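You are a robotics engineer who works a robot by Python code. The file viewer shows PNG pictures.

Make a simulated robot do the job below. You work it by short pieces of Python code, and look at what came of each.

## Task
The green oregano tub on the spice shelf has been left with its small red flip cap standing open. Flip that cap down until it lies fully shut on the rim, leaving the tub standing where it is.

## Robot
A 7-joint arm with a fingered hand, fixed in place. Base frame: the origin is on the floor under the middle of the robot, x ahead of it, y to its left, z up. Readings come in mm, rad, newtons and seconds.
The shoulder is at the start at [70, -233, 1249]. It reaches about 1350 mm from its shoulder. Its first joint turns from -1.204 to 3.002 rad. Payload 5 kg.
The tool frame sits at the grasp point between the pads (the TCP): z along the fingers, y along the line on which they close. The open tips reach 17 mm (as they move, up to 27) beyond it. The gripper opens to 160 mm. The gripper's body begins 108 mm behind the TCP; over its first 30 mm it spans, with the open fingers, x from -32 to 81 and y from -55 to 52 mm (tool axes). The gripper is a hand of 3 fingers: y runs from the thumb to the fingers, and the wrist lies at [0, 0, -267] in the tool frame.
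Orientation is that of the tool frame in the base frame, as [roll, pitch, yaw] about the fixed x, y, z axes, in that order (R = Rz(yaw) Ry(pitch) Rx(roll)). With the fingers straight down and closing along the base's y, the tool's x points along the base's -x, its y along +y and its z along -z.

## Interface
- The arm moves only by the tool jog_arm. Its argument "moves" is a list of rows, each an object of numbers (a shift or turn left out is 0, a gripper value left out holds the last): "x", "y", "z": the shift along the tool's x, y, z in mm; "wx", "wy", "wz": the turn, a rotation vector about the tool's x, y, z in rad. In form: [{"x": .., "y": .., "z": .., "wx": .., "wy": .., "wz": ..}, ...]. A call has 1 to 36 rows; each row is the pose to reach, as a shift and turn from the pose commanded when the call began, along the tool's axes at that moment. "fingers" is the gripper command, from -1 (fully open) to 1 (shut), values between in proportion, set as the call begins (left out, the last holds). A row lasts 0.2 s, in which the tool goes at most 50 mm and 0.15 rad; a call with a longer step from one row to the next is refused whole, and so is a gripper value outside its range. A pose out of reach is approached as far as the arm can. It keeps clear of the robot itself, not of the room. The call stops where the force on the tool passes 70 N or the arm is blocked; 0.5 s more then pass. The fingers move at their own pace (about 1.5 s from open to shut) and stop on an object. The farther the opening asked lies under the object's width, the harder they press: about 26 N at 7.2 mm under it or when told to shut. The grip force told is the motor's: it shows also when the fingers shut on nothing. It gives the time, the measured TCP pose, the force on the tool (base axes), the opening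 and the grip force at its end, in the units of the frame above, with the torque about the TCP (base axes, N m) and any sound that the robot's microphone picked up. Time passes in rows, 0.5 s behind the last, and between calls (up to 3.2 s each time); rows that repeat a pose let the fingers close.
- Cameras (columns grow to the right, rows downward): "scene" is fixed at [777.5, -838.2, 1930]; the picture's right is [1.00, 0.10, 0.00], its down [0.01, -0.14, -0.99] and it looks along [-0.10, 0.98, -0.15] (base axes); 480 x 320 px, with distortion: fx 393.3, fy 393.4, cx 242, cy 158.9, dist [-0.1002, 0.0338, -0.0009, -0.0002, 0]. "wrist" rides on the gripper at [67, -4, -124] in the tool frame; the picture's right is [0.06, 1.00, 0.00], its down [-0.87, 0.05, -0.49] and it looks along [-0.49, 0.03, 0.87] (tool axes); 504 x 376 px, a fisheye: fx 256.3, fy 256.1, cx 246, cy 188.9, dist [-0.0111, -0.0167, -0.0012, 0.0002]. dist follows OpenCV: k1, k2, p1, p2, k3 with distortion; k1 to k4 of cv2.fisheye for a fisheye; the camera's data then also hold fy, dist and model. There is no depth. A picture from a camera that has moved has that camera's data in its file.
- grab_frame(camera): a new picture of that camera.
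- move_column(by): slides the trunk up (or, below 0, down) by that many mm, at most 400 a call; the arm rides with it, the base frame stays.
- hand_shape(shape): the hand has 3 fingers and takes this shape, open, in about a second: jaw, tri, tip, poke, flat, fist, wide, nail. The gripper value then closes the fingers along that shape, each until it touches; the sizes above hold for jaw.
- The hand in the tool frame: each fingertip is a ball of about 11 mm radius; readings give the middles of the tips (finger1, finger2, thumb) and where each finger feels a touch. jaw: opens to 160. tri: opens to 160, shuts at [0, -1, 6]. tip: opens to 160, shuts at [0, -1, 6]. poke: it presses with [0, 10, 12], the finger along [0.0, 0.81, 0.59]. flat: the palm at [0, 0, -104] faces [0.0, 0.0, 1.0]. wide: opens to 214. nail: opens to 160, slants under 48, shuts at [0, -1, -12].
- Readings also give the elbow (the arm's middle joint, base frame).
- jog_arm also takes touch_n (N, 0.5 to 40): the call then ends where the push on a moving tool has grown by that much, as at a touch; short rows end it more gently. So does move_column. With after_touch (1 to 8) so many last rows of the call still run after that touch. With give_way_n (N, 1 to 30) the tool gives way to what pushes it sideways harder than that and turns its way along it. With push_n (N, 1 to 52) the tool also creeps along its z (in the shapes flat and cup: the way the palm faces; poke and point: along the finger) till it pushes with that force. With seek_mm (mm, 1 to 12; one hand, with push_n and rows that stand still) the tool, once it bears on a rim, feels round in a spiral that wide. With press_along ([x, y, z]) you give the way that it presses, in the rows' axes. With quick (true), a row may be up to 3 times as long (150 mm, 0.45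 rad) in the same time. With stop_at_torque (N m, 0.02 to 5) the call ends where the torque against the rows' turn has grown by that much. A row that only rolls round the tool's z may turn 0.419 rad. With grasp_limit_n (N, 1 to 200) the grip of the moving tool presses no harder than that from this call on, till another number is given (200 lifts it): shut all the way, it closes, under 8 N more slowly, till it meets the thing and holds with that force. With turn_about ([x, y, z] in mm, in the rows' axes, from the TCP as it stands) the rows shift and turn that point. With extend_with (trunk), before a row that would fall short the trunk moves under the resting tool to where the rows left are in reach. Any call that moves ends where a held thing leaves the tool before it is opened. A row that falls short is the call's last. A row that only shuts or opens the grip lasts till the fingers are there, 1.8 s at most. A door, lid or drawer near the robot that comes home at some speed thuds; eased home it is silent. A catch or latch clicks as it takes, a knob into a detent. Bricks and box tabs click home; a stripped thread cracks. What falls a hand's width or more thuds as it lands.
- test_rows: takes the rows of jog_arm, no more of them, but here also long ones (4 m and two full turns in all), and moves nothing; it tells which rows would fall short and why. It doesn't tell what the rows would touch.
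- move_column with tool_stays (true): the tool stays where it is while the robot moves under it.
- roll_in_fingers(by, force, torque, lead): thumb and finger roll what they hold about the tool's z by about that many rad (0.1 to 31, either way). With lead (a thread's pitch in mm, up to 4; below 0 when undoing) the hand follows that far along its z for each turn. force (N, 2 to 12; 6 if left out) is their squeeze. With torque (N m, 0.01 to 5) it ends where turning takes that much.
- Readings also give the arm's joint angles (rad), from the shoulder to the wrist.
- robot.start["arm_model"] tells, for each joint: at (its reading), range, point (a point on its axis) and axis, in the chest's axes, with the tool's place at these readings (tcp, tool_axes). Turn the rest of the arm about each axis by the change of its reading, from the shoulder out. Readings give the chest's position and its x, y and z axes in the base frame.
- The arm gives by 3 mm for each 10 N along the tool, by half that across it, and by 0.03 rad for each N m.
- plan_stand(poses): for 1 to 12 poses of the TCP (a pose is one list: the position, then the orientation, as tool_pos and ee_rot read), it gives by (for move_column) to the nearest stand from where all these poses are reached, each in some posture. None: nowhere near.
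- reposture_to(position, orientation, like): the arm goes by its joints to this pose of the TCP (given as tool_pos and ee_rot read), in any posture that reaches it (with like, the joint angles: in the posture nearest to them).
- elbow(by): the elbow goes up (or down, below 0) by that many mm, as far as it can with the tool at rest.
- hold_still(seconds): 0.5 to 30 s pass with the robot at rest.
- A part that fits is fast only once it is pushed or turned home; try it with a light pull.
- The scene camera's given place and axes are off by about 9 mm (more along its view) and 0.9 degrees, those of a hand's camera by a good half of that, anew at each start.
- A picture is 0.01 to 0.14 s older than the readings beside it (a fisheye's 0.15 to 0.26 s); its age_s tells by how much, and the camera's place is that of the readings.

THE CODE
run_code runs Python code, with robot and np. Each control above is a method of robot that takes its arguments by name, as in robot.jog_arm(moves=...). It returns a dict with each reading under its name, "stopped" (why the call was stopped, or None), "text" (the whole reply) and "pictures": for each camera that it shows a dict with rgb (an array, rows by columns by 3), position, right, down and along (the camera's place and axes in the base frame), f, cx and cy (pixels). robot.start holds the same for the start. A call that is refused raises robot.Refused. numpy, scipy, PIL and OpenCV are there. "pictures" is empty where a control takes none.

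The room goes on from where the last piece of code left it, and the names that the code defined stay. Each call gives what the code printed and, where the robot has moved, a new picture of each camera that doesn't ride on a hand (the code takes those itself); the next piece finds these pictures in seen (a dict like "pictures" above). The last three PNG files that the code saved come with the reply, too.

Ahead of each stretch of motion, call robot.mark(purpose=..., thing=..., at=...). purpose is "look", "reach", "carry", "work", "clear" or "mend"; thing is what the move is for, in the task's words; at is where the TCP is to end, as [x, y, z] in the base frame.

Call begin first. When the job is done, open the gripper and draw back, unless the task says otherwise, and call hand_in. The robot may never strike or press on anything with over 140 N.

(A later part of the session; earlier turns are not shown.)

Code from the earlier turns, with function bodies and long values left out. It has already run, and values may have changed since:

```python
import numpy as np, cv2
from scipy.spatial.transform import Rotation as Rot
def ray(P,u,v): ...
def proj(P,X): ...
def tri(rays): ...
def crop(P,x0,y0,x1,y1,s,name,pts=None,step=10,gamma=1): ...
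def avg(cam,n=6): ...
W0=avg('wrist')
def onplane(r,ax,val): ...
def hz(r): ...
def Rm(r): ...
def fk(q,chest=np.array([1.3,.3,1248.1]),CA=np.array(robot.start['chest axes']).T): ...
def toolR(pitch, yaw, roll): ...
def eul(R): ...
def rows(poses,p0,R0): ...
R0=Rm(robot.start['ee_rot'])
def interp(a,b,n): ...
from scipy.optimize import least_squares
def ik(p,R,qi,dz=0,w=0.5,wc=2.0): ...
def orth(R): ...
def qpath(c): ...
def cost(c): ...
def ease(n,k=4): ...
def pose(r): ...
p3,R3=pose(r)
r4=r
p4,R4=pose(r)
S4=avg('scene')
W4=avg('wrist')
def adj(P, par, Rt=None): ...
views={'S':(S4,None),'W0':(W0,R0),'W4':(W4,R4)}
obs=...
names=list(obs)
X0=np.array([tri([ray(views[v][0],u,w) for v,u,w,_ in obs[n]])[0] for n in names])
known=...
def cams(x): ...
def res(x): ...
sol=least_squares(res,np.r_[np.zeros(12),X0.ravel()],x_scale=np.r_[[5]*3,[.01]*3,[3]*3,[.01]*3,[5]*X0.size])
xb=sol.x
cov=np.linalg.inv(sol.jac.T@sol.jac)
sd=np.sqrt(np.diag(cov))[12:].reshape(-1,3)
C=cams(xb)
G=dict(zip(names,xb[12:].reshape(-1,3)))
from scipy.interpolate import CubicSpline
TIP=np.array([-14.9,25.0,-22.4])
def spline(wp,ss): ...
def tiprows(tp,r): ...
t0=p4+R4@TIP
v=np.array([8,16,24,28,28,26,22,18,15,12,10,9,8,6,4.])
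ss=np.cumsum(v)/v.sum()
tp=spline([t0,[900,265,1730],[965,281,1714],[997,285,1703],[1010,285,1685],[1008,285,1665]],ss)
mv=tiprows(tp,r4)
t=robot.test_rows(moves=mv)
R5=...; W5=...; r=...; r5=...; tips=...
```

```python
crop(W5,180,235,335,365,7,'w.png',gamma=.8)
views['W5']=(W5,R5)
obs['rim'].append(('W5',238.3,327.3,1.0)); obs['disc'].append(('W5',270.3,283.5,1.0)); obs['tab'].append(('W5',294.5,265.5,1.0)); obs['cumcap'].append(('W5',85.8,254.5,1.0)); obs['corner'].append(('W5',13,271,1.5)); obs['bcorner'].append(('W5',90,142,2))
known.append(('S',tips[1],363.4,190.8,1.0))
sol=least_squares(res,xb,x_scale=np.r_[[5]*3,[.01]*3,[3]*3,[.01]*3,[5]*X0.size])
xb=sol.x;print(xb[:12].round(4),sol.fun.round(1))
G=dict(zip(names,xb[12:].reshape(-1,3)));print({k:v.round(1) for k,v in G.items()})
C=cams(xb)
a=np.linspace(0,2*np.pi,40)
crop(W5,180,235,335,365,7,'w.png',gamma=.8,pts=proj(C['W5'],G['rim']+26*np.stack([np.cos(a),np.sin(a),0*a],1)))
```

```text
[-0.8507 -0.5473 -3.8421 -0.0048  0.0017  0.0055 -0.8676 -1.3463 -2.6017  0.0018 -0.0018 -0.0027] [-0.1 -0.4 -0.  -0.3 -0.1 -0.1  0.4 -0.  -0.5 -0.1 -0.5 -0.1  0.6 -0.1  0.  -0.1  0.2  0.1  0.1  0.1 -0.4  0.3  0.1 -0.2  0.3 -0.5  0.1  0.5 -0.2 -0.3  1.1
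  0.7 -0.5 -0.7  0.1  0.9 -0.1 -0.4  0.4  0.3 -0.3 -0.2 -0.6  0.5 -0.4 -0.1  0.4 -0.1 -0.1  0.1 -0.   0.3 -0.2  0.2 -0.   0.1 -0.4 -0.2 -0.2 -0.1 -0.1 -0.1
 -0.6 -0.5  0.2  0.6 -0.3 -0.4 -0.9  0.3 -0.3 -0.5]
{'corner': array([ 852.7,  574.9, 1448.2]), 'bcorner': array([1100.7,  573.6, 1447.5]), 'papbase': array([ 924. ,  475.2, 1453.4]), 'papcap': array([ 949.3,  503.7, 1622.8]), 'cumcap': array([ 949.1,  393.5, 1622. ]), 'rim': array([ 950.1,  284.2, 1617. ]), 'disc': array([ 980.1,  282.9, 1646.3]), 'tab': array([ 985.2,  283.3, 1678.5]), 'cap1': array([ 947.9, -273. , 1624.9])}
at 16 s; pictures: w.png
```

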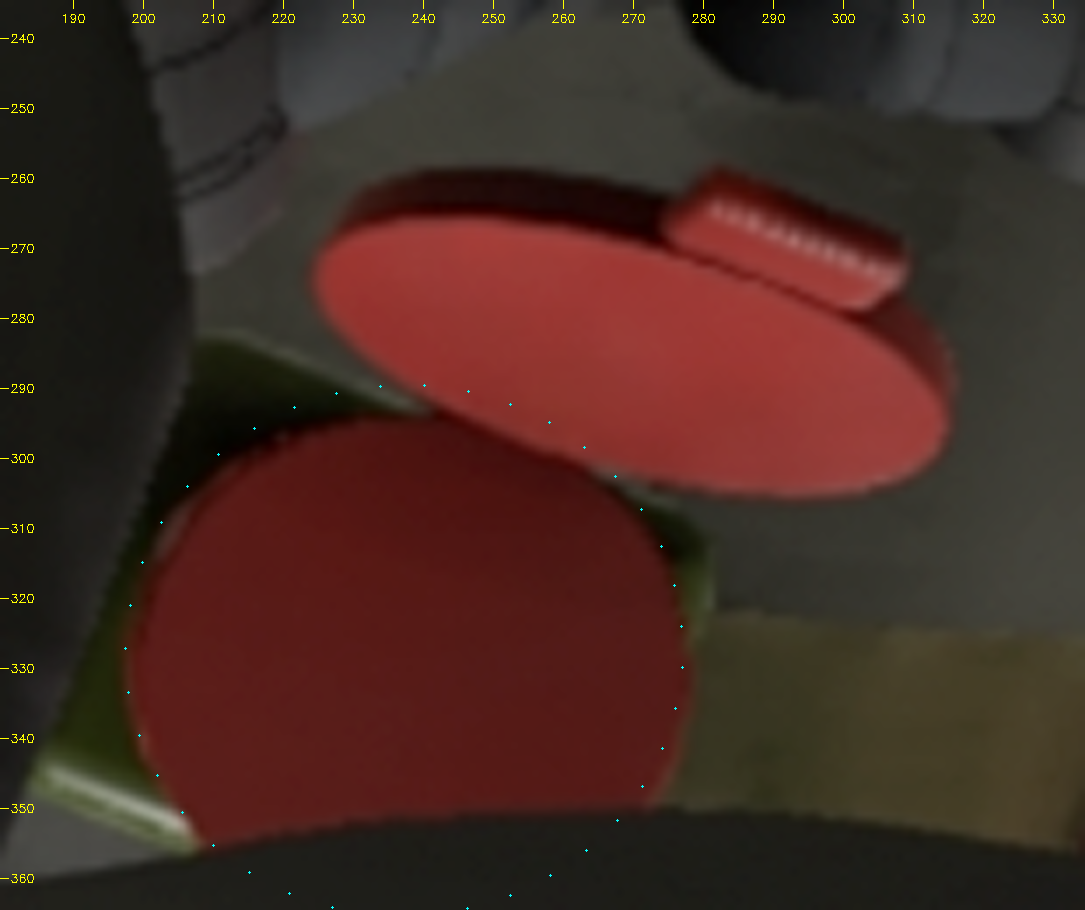

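```python
H=np.array([975.5,285,1619.5])
def ball(th,rr,d=13.5):
    t=np.radians(th); return H+rr*np.array([-np.cos(t),0,np.sin(t)])+d*np.array([np.sin(t),0,np.cos(t)])
ths=np.linspace(100,12,17); rs=np.linspace(46.5,40,17)
tp=[np.array([1002.5,285,1665.])]+[ball(a,b) for a,b in zip(ths,rs)]
print(np.round(tp,1))
mv=tiprows(tp,r5)
t=robot.test_rows(moves=mv); print(t['text'])
if 'every row' in t['text']:
    robot.mark(purpose='work',thing='red flip cap of the oregano tub',at=(tp[-1]-R5@TIP).round().tolist())
    r=robot.jog_arm(moves=mv,touch_n=4); print(r['text'])
    r6=r;p6,R6=pose(r); tips=[p6+R6@np.array(t) for t in r['fingertips']];print(np.round(tips,1))
    S6=avg('scene');W6=avg('wrist')
    crop(W6,0,0,504,376,2,'w.png',step=50,gamma=.7,pts=proj(adj(W6,xb[6:12],R6),G['rim']+26*np.stack([np.cos(a),np.sin(a),0*a],1)))
    crop(S6,295,165,385,245,11,'sc.png',pts=proj(adj(S6,xb[:6]),tips),gamma=.7)
```

```text
[[1002.5  285.  1665. ]
 [ 996.9  285.  1662.9]
 [ 992.6  285.  1664.4]
 [ 988.2  285.  1665.4]
 [ 983.8  285.  1666. ]
 [ 979.4  285.  1666.2]
 [ 975.   285.  1666. ]
 [ 970.7  285.  1665.3]
 [ 966.5  285.  1664.3]
 [ 962.5  285.  1662.9]
 [ 958.7  285.  1661.1]
 [ 955.   285.  1659.1]
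 [ 951.7  285.  1656.7]
 [ 948.5  285.  1654. ]
 [ 945.7  285.  1651. ]
 [ 943.2  285.  1647.9]
 [ 941.   285.  1644.5]
 [ 939.2  285.  1641. ]]
every row is in reach
fingertips at the last pose, as now bent (base frame): [[953.0, 294.0, 1665.0], [939.0, 285.0, 1640.0], [950.0, 285.0, 1652.0]]
t: 19.9
tool_pos: [956.9, 315.9, 1636.0]
ee_rot: [2.84, -0.963, 0.578]
force: [0.1, 0.0, -0.6]
ft_torque: [0.0, 0.01, 0.02]
gripper_width: 0.0
finger_force: 0.0
shape: poke
fingertips: [[14.8, 25.0, -22.6], [-14.9, 25.0, -22.4], [-1.0, 30.2, -19.4]]
joint angles: [2.449, -0.159, -2.089, 1.281, -0.883, 0.049, -1.981]
elbow: [436.9, -110.2, 1879.1]
joints allow a turn about the tool's z of: [5.411, -0.873]
trunk travel left (down, up): [-859.0, 81.0]
chest position: [6.6, 1.3, 1468.7]
chest axes: [[1.0, 0.0, -0.0044], [0.0, 1.0, 0.0004], [0.0044, -0.0004, 1.0]]
[[ 953.4  293.1 1664.7]
 [ 939.4  283.9 1640.2]
 [ 950.1  283.9 1650.9]]
at 20 s; pictures: scene, w.png, sc.png
```

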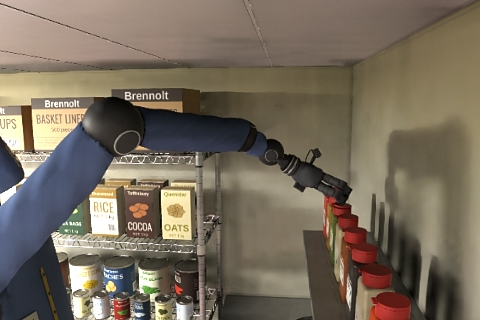

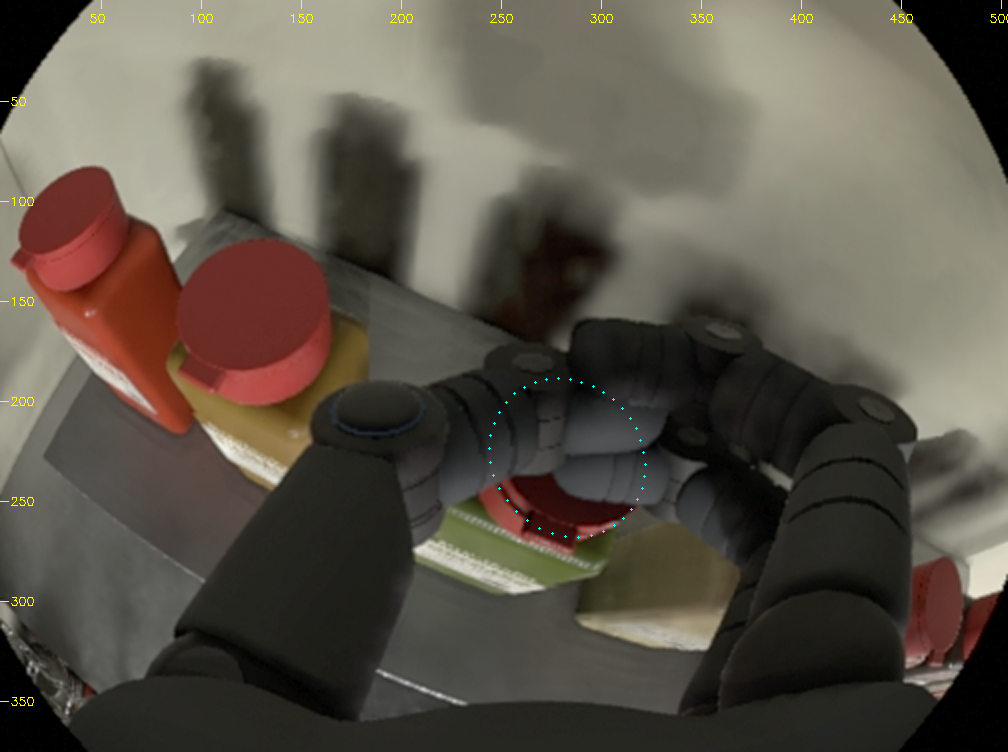

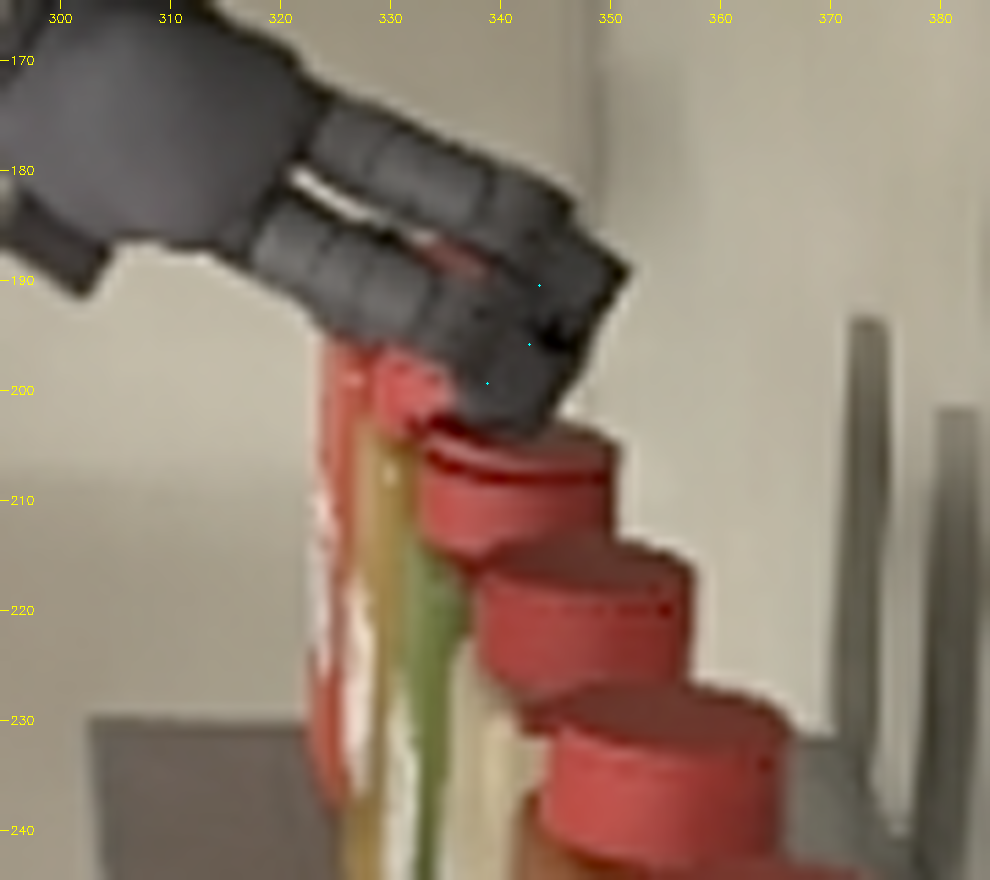

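```python
t0=tips[1]
tp=[t0+np.array([-min(i*0.25,0.75),0,-d]) for i,d in enumerate([2,4,5.5,7,8,9,10,11,12,13,14],1)]
robot.mark(purpose='work',thing='red flip cap of the oregano tub',at=(np.array([938.6,284,1632])-R6@TIP).round().tolist())
r=robot.jog_arm(moves=tiprows(tp,r6),touch_n=6); print(r['text'])
r7=r;p7,R7=pose(r); tips=[p7+R7@np.array(t) for t in r['fingertips']];print(np.round(tips,1))
S7=avg('scene');W7=avg('wrist')
crop(W7,190,200,350,310,6,'w.png',gamma=.7)
crop(S7,315,185,365,235,20,'sc.png',pts=proj(adj(S7,xb[:6]),tips),gamma=.7)
```

```text
t: 21.4
tool_pos: [955.4, 314.9, 1632.0]
ee_rot: [2.838, -0.963, 0.58]
force: [-0.6, -0.2, 1.2]
ft_torque: [-0.06, 0.05, -0.01]
gripper_width: 0.0
finger_force: 0.1
shape: poke
fingertips: [[14.8, 25.0, -22.6], [-14.9, 25.0, -22.4], [-1.0, 30.2, -19.4]]
joint angles: [2.445, -0.159, -2.089, 1.285, -0.883, 0.045, -1.979]
elbow: [435.2, -115.2, 1876.5]
joints allow a turn about the tool's z of: [5.411, -0.698]
trunk travel left (down, up): [-859.0, 81.0]
chest position: [6.3, 1.2, 1468.6]
chest axes: [[1.0, 0.0, -0.0042], [0.0, 1.0, 0.0005], [0.0042, -0.0005, 1.0]]
heard: thud
stopped in row 5: the force on the tool changed by as much as was asked; the commanded pose now lies on the row's line, as far along as the tool got
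[[ 951.9  292.2 1660.7]
 [ 937.9  282.9 1636.2]
 [ 948.6  282.9 1646.9]]
at 21 s; pictures: scene, w.png, sc.png
```

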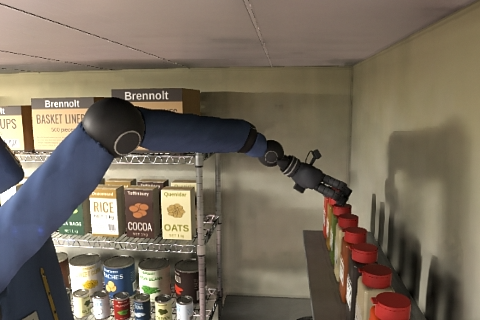

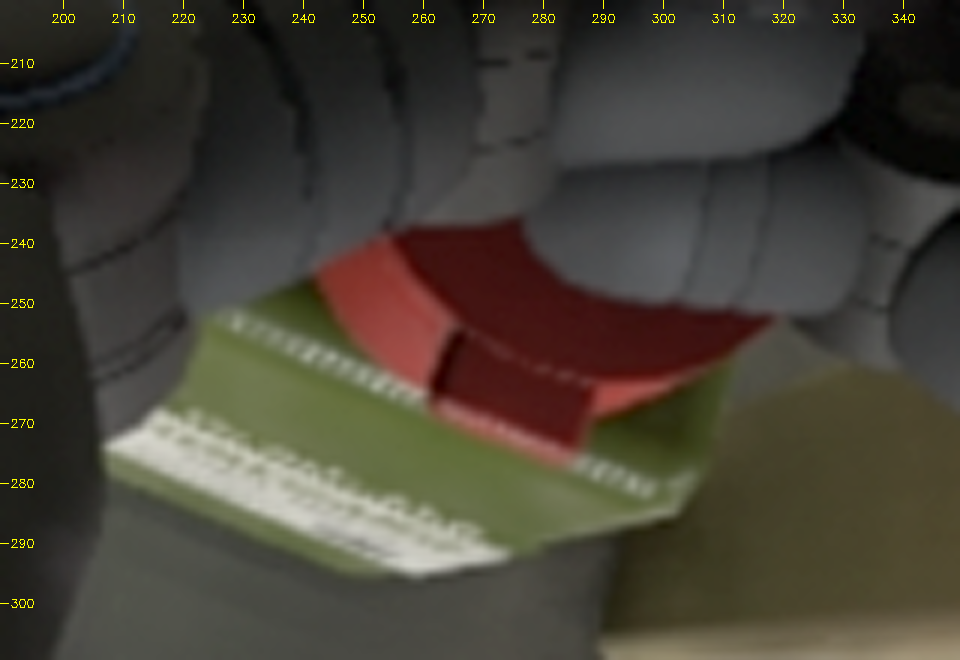

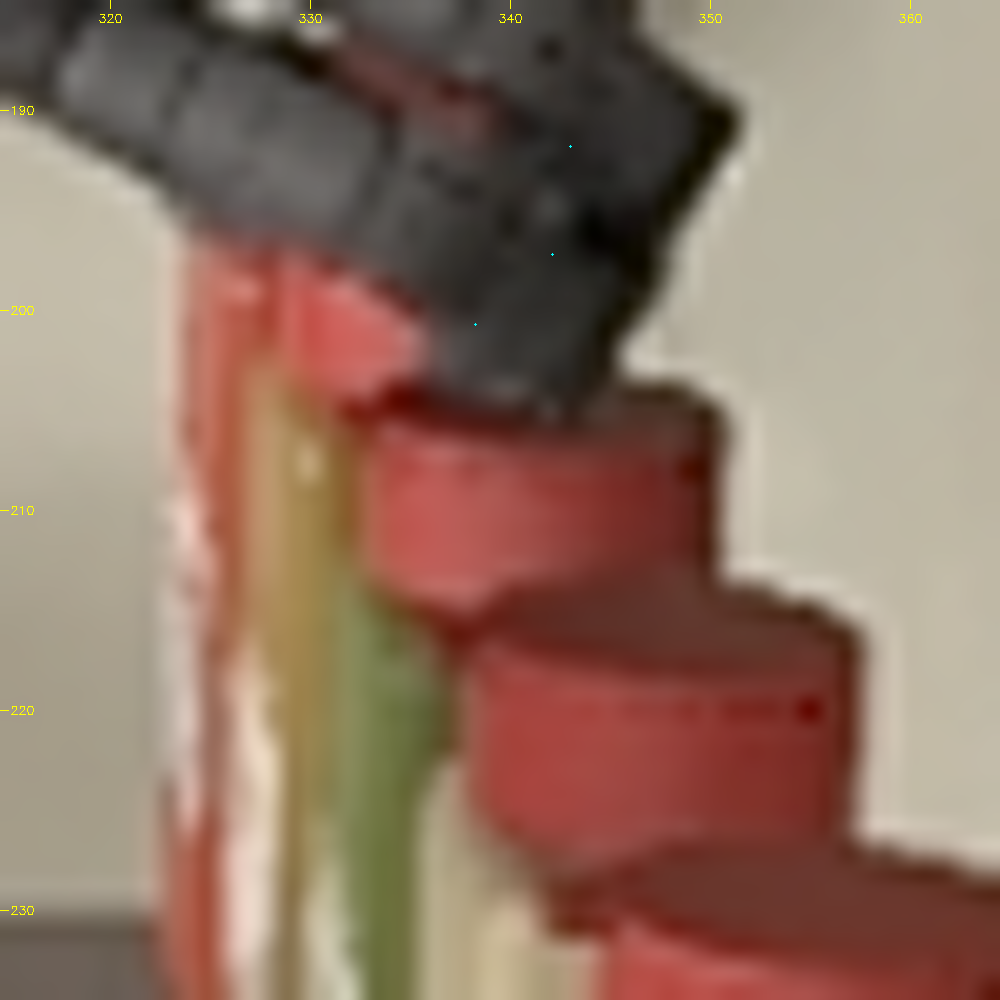

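```python
S7=avg('scene',16)
for nm,Sx in(('open',S4),('ajar',S6),('now',S7)):
    print(nm); print(Sx['rgb'][201:213,331:353,0])
print('neighbour');print(S7['rgb'][213:225,336:359,0])
crop(S7,320,192,372,244,18,'sc.png')
```

```text
open
[[184 184 179 171 165 156 144 131 116 102  93  86  75  63 122 167 150 142 166 169 131 148]
 [182 183 176 168 160 152 142 130 116 102  93  86  74  60 121 164 151 144 168 162 131 148]
 [178 181 174 166 159 149 138 126 113 100  91  82  71  58 124 164 157 146 170 163 133 146]
 [157 169 168 162 156 144 134 120 107  94  87  79  69  66 168 178 170 157 174 164 135 138]
 [ 98 103 126 133 128 110 101  99  97  96  94  93  89  79 108 105 129 134 165 182 129 111]
 [ 98  93 113 105 103 100  98  95  94  92  92  90  90  84  81  72  69  65  86 136 128 122]
 [114 104 128 124 112 104 100  97  94  94  92  91  90  90  88  84  78  73  67  65 146 189]
 [119 110 145 158 152 146 133 114 105  98  96  96  94  94  93  90  84  81  60  54 145 189]
 [116 111 149 165 170 174 166 155 149 138 126 116 106  99  90  84  80  74  64  56 146 187]
 [116 110 150 166 172 174 171 165 157 148 138 128 116 104  93  88  83  75  66  57 148 186]
 [113 109 149 166 172 173 170 164 154 146 137 127 116 103  92  87  83  77  65  58 158 182]
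 [114 112 145 162 172 173 169 163 152 144 134 124 112  98  88  83  78  74  63  56 150 182]]
ajar
[[180 180 173 165 143  92  62  44  39  35  34  34  29  18  27 144 166 146 156 163 164 163]
 [160 150 156 111  84  61  56  46  40  39  34  30  24  22  69 179 174 154 160 165 165 163]
 [141  98  99  61  44  36  38  35  29  24  24  28  26  27  56  81 109 130 165 173 168 165]
 [128  91  82  99  80  51  43  37  37  42  40  32  30  48  56  53  52  50  81 154 174 172]
 [ 90  83 104 125 146 138 104  66  57  56  52  54  55  60  62  62  61  59  55  54 120 176]
 [ 95  88  90  77 112 132 144 139 122 104  85  74  72  71  71  70  69  70  64  48 106 182]
 [110 102 114 101  84  76  87  96 104 109 111 104  98  89  82  79  75  71  61  51 128 186]
 [117 110 137 145 134 124 109  86  76  69  72  71  70  70  67  63  60  58  44  49 145 187]
 [114 110 141 154 159 160 153 141 136 126 114 102  93  87  81  76  74  71  59  52 147 186]
 [115 109 143 156 164 165 162 156 150 141 131 121 111 101  92  84  79  73  61  51 149 184]
 [113 109 144 158 165 165 162 156 148 140 130 121 110  99  90  82  78  72  59  52 153 181]
 [114 113 141 158 162 165 161 154 147 139 130 119 108  96  85  78  73  68  57  50 142 181]]
now
[[185 187 181 166 139  75  48  39  33  27  27  26  26  16  10  56 147 148 158 163 164 162]
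 [183 184 180 167 144  89  58  42  34  28  30  28  23  14  24 138 173 152 158 165 164 162]
 [177 180 176 152 117  72  57  39  37  34  32  25  20  16  29 120 166 157 165 171 168 163]
 [150 150 140  84  58  44  42  40  49  56  39  25  20  22  38  42  45  44  79 152 174 168]
 [125  94  89  72  57  47  42  41  40  38  30  44  25  39  48  45  45  45  42  46 135 178]
 [118 100  95 119 105  83  74  62  54  47  47  47  40  46  52  53  54  56  47  39 101 182]
 [114 103 116 134 141 149 141 118 105  90  82  76  72  70  68  67  65  64  50  42 110 187]
 [117 108 136 143 148 157 149 129 129 124 109 104 100  93  85  80  71  65  44  44 136 188]
 [114 108 142 152 166 168 160 148 146 138 125 113 107  99  90  83  77  71  57  51 146 188]
 [115 108 144 160 168 169 164 157 150 142 133 124 113 103  92  85  79  72  60  51 148 185]
 [111 106 143 159 167 168 164 157 149 140 132 121 111 101  91  84  78  71  59  52 153 182]
 [112 109 142 158 168 169 165 159 149 140 132 120 109  97  86  79  74  68  56  49 141 182]]
neighbour
[[167 164 157 147 137 123 108  96  82  74  70  68  69  62  56 146 184 185 181 177 174 170 172]
 [153 159 153 125  90  81  75  71  66  64  64  63  65  64  57  72  74  97 163 177 185 179 174]
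 [ 87 103 105  80  67  65  63  62  61  61  62  63  64  64  62  59  55  52  54  53 108 171 180]
 [ 76  67  70  72  69  66  64  62  62  62  62  62  64  64  64  64  63  62  59  55  52  73 151]
 [ 83  69  78 101  95  83  74  69  66  65  64  64  65  65  66  65  65  65  66  68  63  53 127]
 [ 78  71  97 109 124 122 110 104  97  91  81  75  75  71  70  70  70  72  74  75  70  59 133]
 [ 73  74 112 120 130 132 132 135 133 129 118 111 108 100  95  91  88  87  86  81  73  63 142]
 [ 62  70 114 132 138 139 139 137 135 135 123 118 114 104 108  93  90  86  84  64  76  65 145]
 [ 62  70 116 133 138 140 141 141 141 138 133 128 122 117 112 106 102  99  94  85  76  65 148]
 [ 61  77 117 132 138 139 140 140 139 135 132 126 122 116 109 104  99  97  92  86  75  67 150]
 [ 80 125 128 132 139 141 141 141 138 134 130 126 121 113 107 102  99  98  93  87  75  77 160]
 [102 141 125 129 137 141 139 138 134 132 128 124 118 111 105 100  99  97  92  86  74  87 168]]
at 21 s; pictures: sc.png
```

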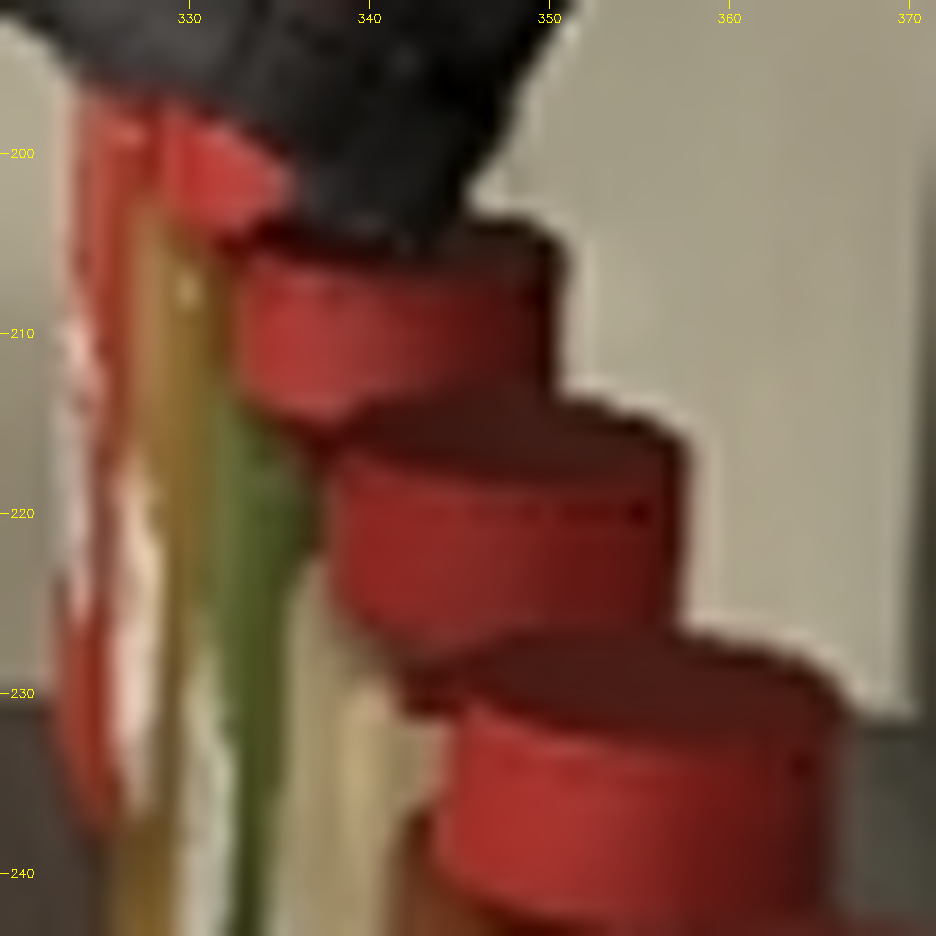

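```python
t0=tips[1]
tp=[t0+np.array(d) for d in ([0,0,4],[0,0,12],[-4,-1,23],[-14,-3,34],[-30,-8,43],[-52,-14,50],[-76,-21,55],[-98,-27,58],[-115,-32,60],[-126,-35,61],[-131,-36,61])]
mv=tiprows(tp,r7)
t=robot.test_rows(moves=mv); print(t['text'])
if 'every row' in t['text']:
    robot.mark(purpose='clear',thing='red flip cap of the oregano tub',at=(tp[-1]-R7@TIP).round().tolist())
    r=robot.jog_arm(moves=mv); print(r['text'])
    r8=r;p8,R8=pose(r)
    S8=avg('scene',12);W8=avg('wrist')
    crop(W8,60,30,400,230,4,'w.png',step=20,gamma=.8)
    crop(S8,312,180,372,270,12,'sc.png')
    for nm,Sx in(('open',S4),('now',S8)):
        print(nm); print(Sx['rgb'][201:212,329:353,0])
```

```text
every row is in reach
fingertips at the last pose, as now bent (base frame): [[821.0, 259.0, 1722.0], [807.0, 249.0, 1697.0], [818.0, 249.0, 1709.0]]
t: 24.5
tool_pos: [822.8, 280.8, 1691.8]
ee_rot: [2.84, -0.964, 0.577]
force: [0.3, 0.5, 0.1]
ft_torque: [0.02, -0.01, 0.0]
gripper_width: 0.0
finger_force: 0.2
shape: poke
fingertips: [[14.8, 25.0, -22.6], [-14.9, 25.0, -22.4], [-1.0, 30.2, -19.4]]
joint angles: [2.62, -0.045, -1.976, 1.557, -0.984, 0.061, -1.848]
elbow: [360.3, -169.8, 1944.8]
joints allow a turn about the tool's z of: [5.061, -1.396]
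trunk travel left (down, up): [-859.0, 81.0]
chest position: [5.3, -0.8, 1467.7]
chest axes: [[1.0, 0.0, -0.0035], [0.0, 1.0, 0.0009], [0.0035, -0.0009, 1.0]]
open
[[179 176 184 184 179 171 165 156 144 131 116 102  93  86  75  63 122 167 150 142 166 169 131 148]
 [176 174 182 183 176 168 160 152 142 130 116 102  93  86  74  60 121 164 151 144 168 162 131 148]
 [167 169 178 181 174 166 159 149 138 126 113 100  91  82  71  58 124 164 157 146 170 163 133 146]
 [142 143 157 169 168 162 156 144 134 120 107  94  87  79  69  66 168 178 170 157 174 164 135 138]
 [132 117  98 103 126 133 128 110 101  99  97  96  94  93  89  79 108 105 129 134 165 182 129 111]
 [142 119  98  93 113 105 103 100  98  95  94  92  92  90  90  84  81  72  69  65  86 136 128 122]
 [146 156 114 104 128 124 112 104 100  97  94  94  92  91  90  90  88  84  78  73  67  65 146 189]
 [146 166 119 110 145 158 152 146 133 114 105  98  96  96  94  94  93  90  84  81  60  54 145 189]
 [143 132 116 111 149 165 170 174 166 155 149 138 126 116 106  99  90  84  80  74  64  56 146 187]
 [145 132 116 110 150 166 172 174 171 165 157 148 138 128 116 104  93  88  83  75  66  57 148 186]
 [145 133 113 109 149 166 172 173 170 164 154 146 137 127 116 103  92  87  83  77  65  58 158 182]]
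now
[[179 177 185 185 180 173 164 155 141 126 112  98  89  81  71  61 122 167 149 140 157 164 164 164]
 [175 175 183 184 179 169 161 149 136 122 109  94  85  78  70  63 128 174 160 147 160 166 166 164]
 [168 170 179 181 176 159 137 114 101  97  92  87  85  82  79  71  83 126 162 157 168 174 170 166]
 [143 145 153 154 149 108  94  89  86  85  83  82  82  82  80  79  73  71  70  67  95 159 178 172]
 [134 127 128 103 107 101  94  88  86  85  84  83  83  81  81  81  81  80  79  77  72  71 142 179]
 [143 127 128 118 117 142 128 114 107  98  93  88  86  85  86  85  85  86  86  86  76  64 111 183]
 [146 157 118 110 129 151 149 159 157 137 128 117 110 103  98  94  90  87  85  83  67  56 117 188]
 [146 165 119 113 143 158 156 167 161 143 140 136 129 118 111 102  93  88  78  74  65  55 141 189]
 [143 132 116 112 145 164 171 174 168 158 155 146 135 123 114 105  95  89  83  79  69  60 150 188]
 [146 133 116 110 146 163 170 174 170 163 157 149 139 130 118 107  96  90  86  80  69  60 153 187]
 [146 133 113 109 145 163 171 172 170 162 154 146 138 128 116 104  93  89  84  79  68  61 160 183]]
at 25 s; pictures: scene, w.png, sc.png
```

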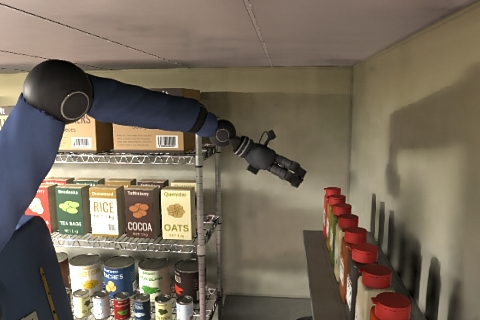

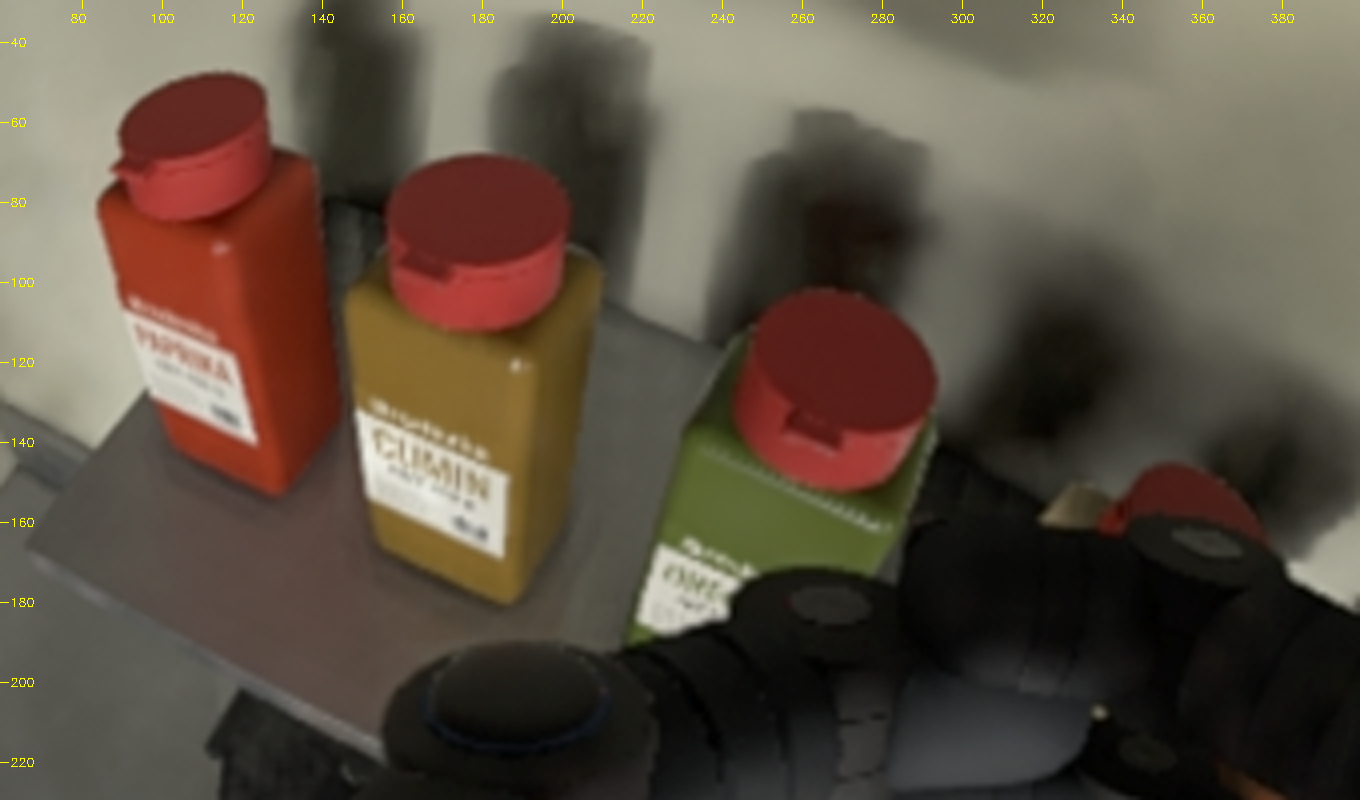

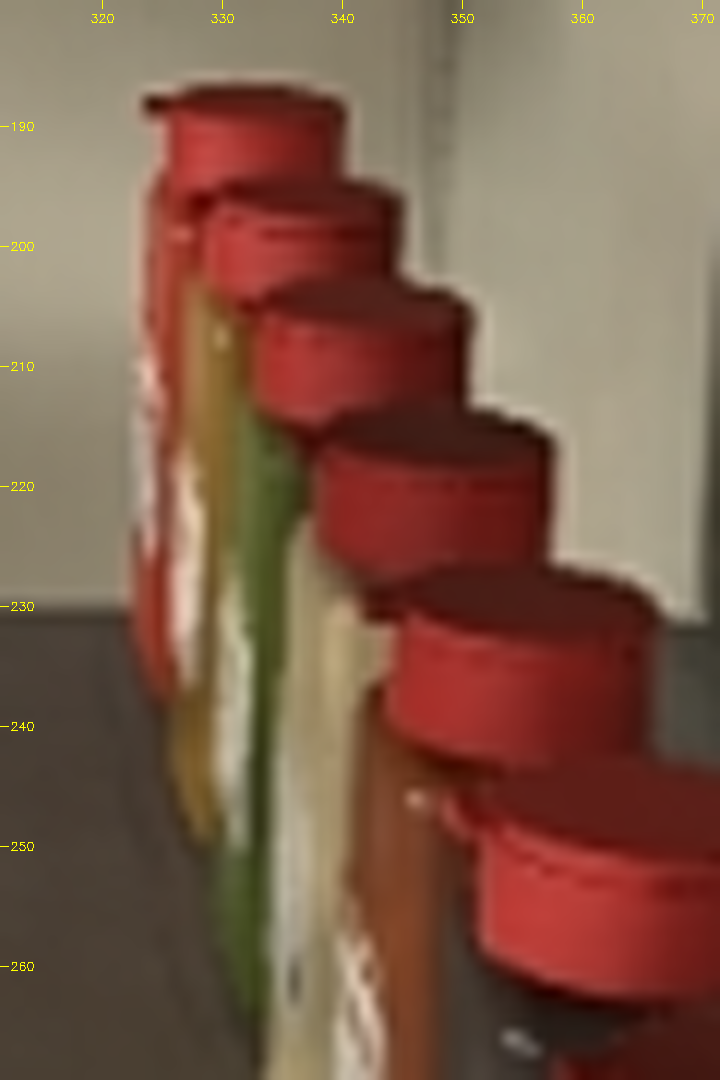

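```python
robot.mark(purpose='clear',thing='red flip cap of the oregano tub',at=p8.round().tolist())
r=robot.hand_shape(shape='jaw'); print(r['text'])
W9=avg('wrist'); crop(W9,100,40,420,280,4,'w.png',step=20,gamma=.8)
```

```text
t: 25.4
tool_pos: [823.2, 281.0, 1691.7]
ee_rot: [2.84, -0.964, 0.577]
force: [0.5, -1.1, -0.8]
ft_torque: [-0.01, 0.03, -0.03]
gripper_width: 159.5
finger_force: 0.1
shape: jaw
fingertips: [[15.7, 88.7, 6.9], [-15.2, 87.6, 6.8], [0.3, -82.8, 8.9]]
joint angles: [2.62, -0.045, -1.976, 1.557, -0.984, 0.061, -1.848]
elbow: [360.3, -169.8, 1944.8]
trunk travel left (down, up): [-859.0, 81.0]
chest position: [5.4, -0.6, 1467.7]
chest axes: [[1.0, 0.0, -0.0036], [0.0, 1.0, 0.0008], [0.0036, -0.0008, 1.0]]
at 25 s; pictures: scene, w.png
```

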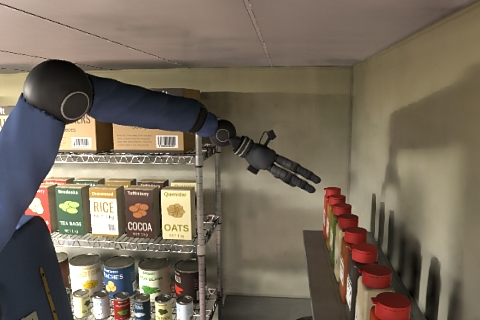

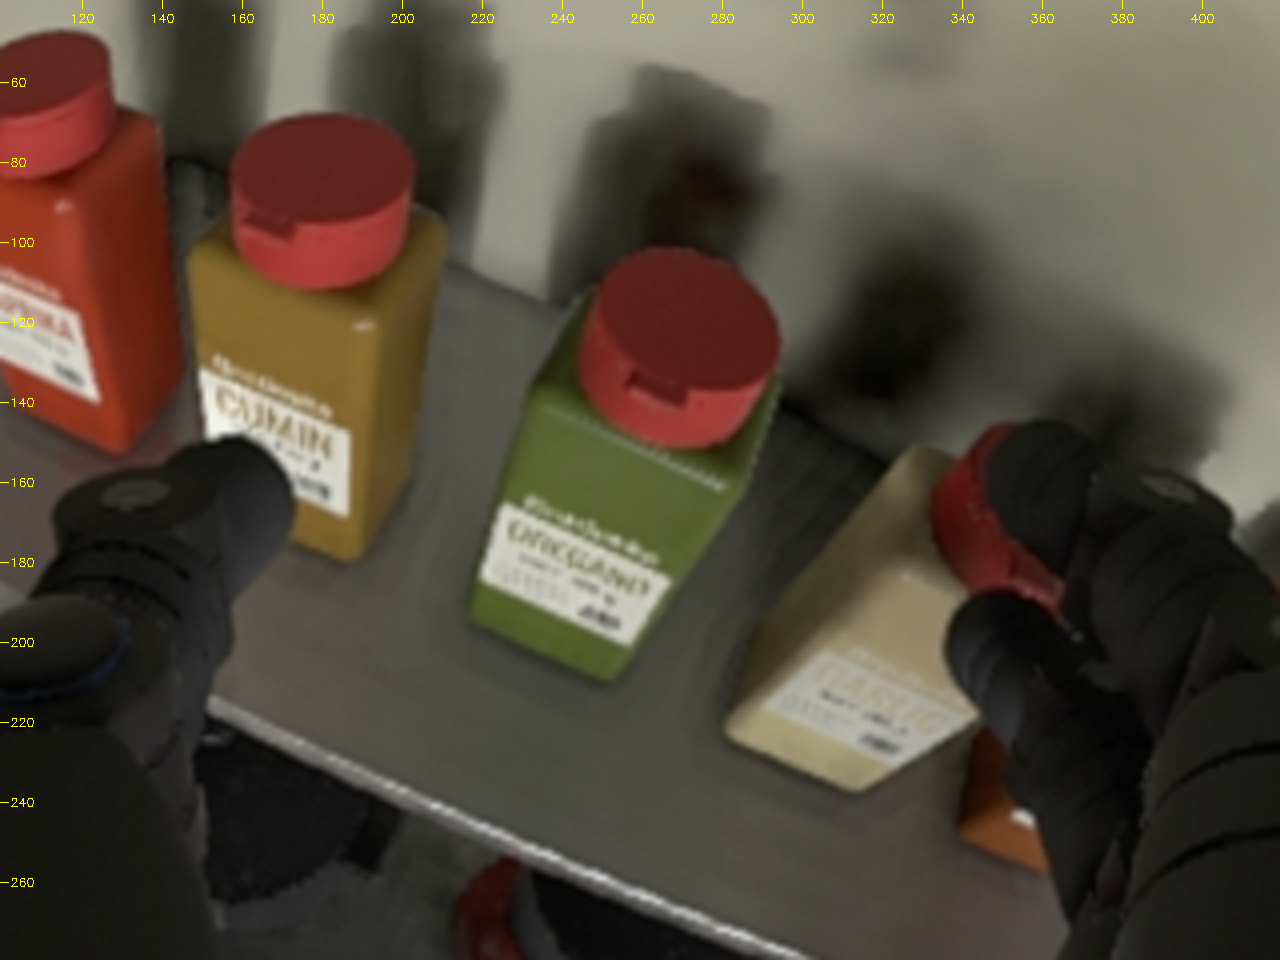

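Request:
hand_in()

```text
Handed in.
```

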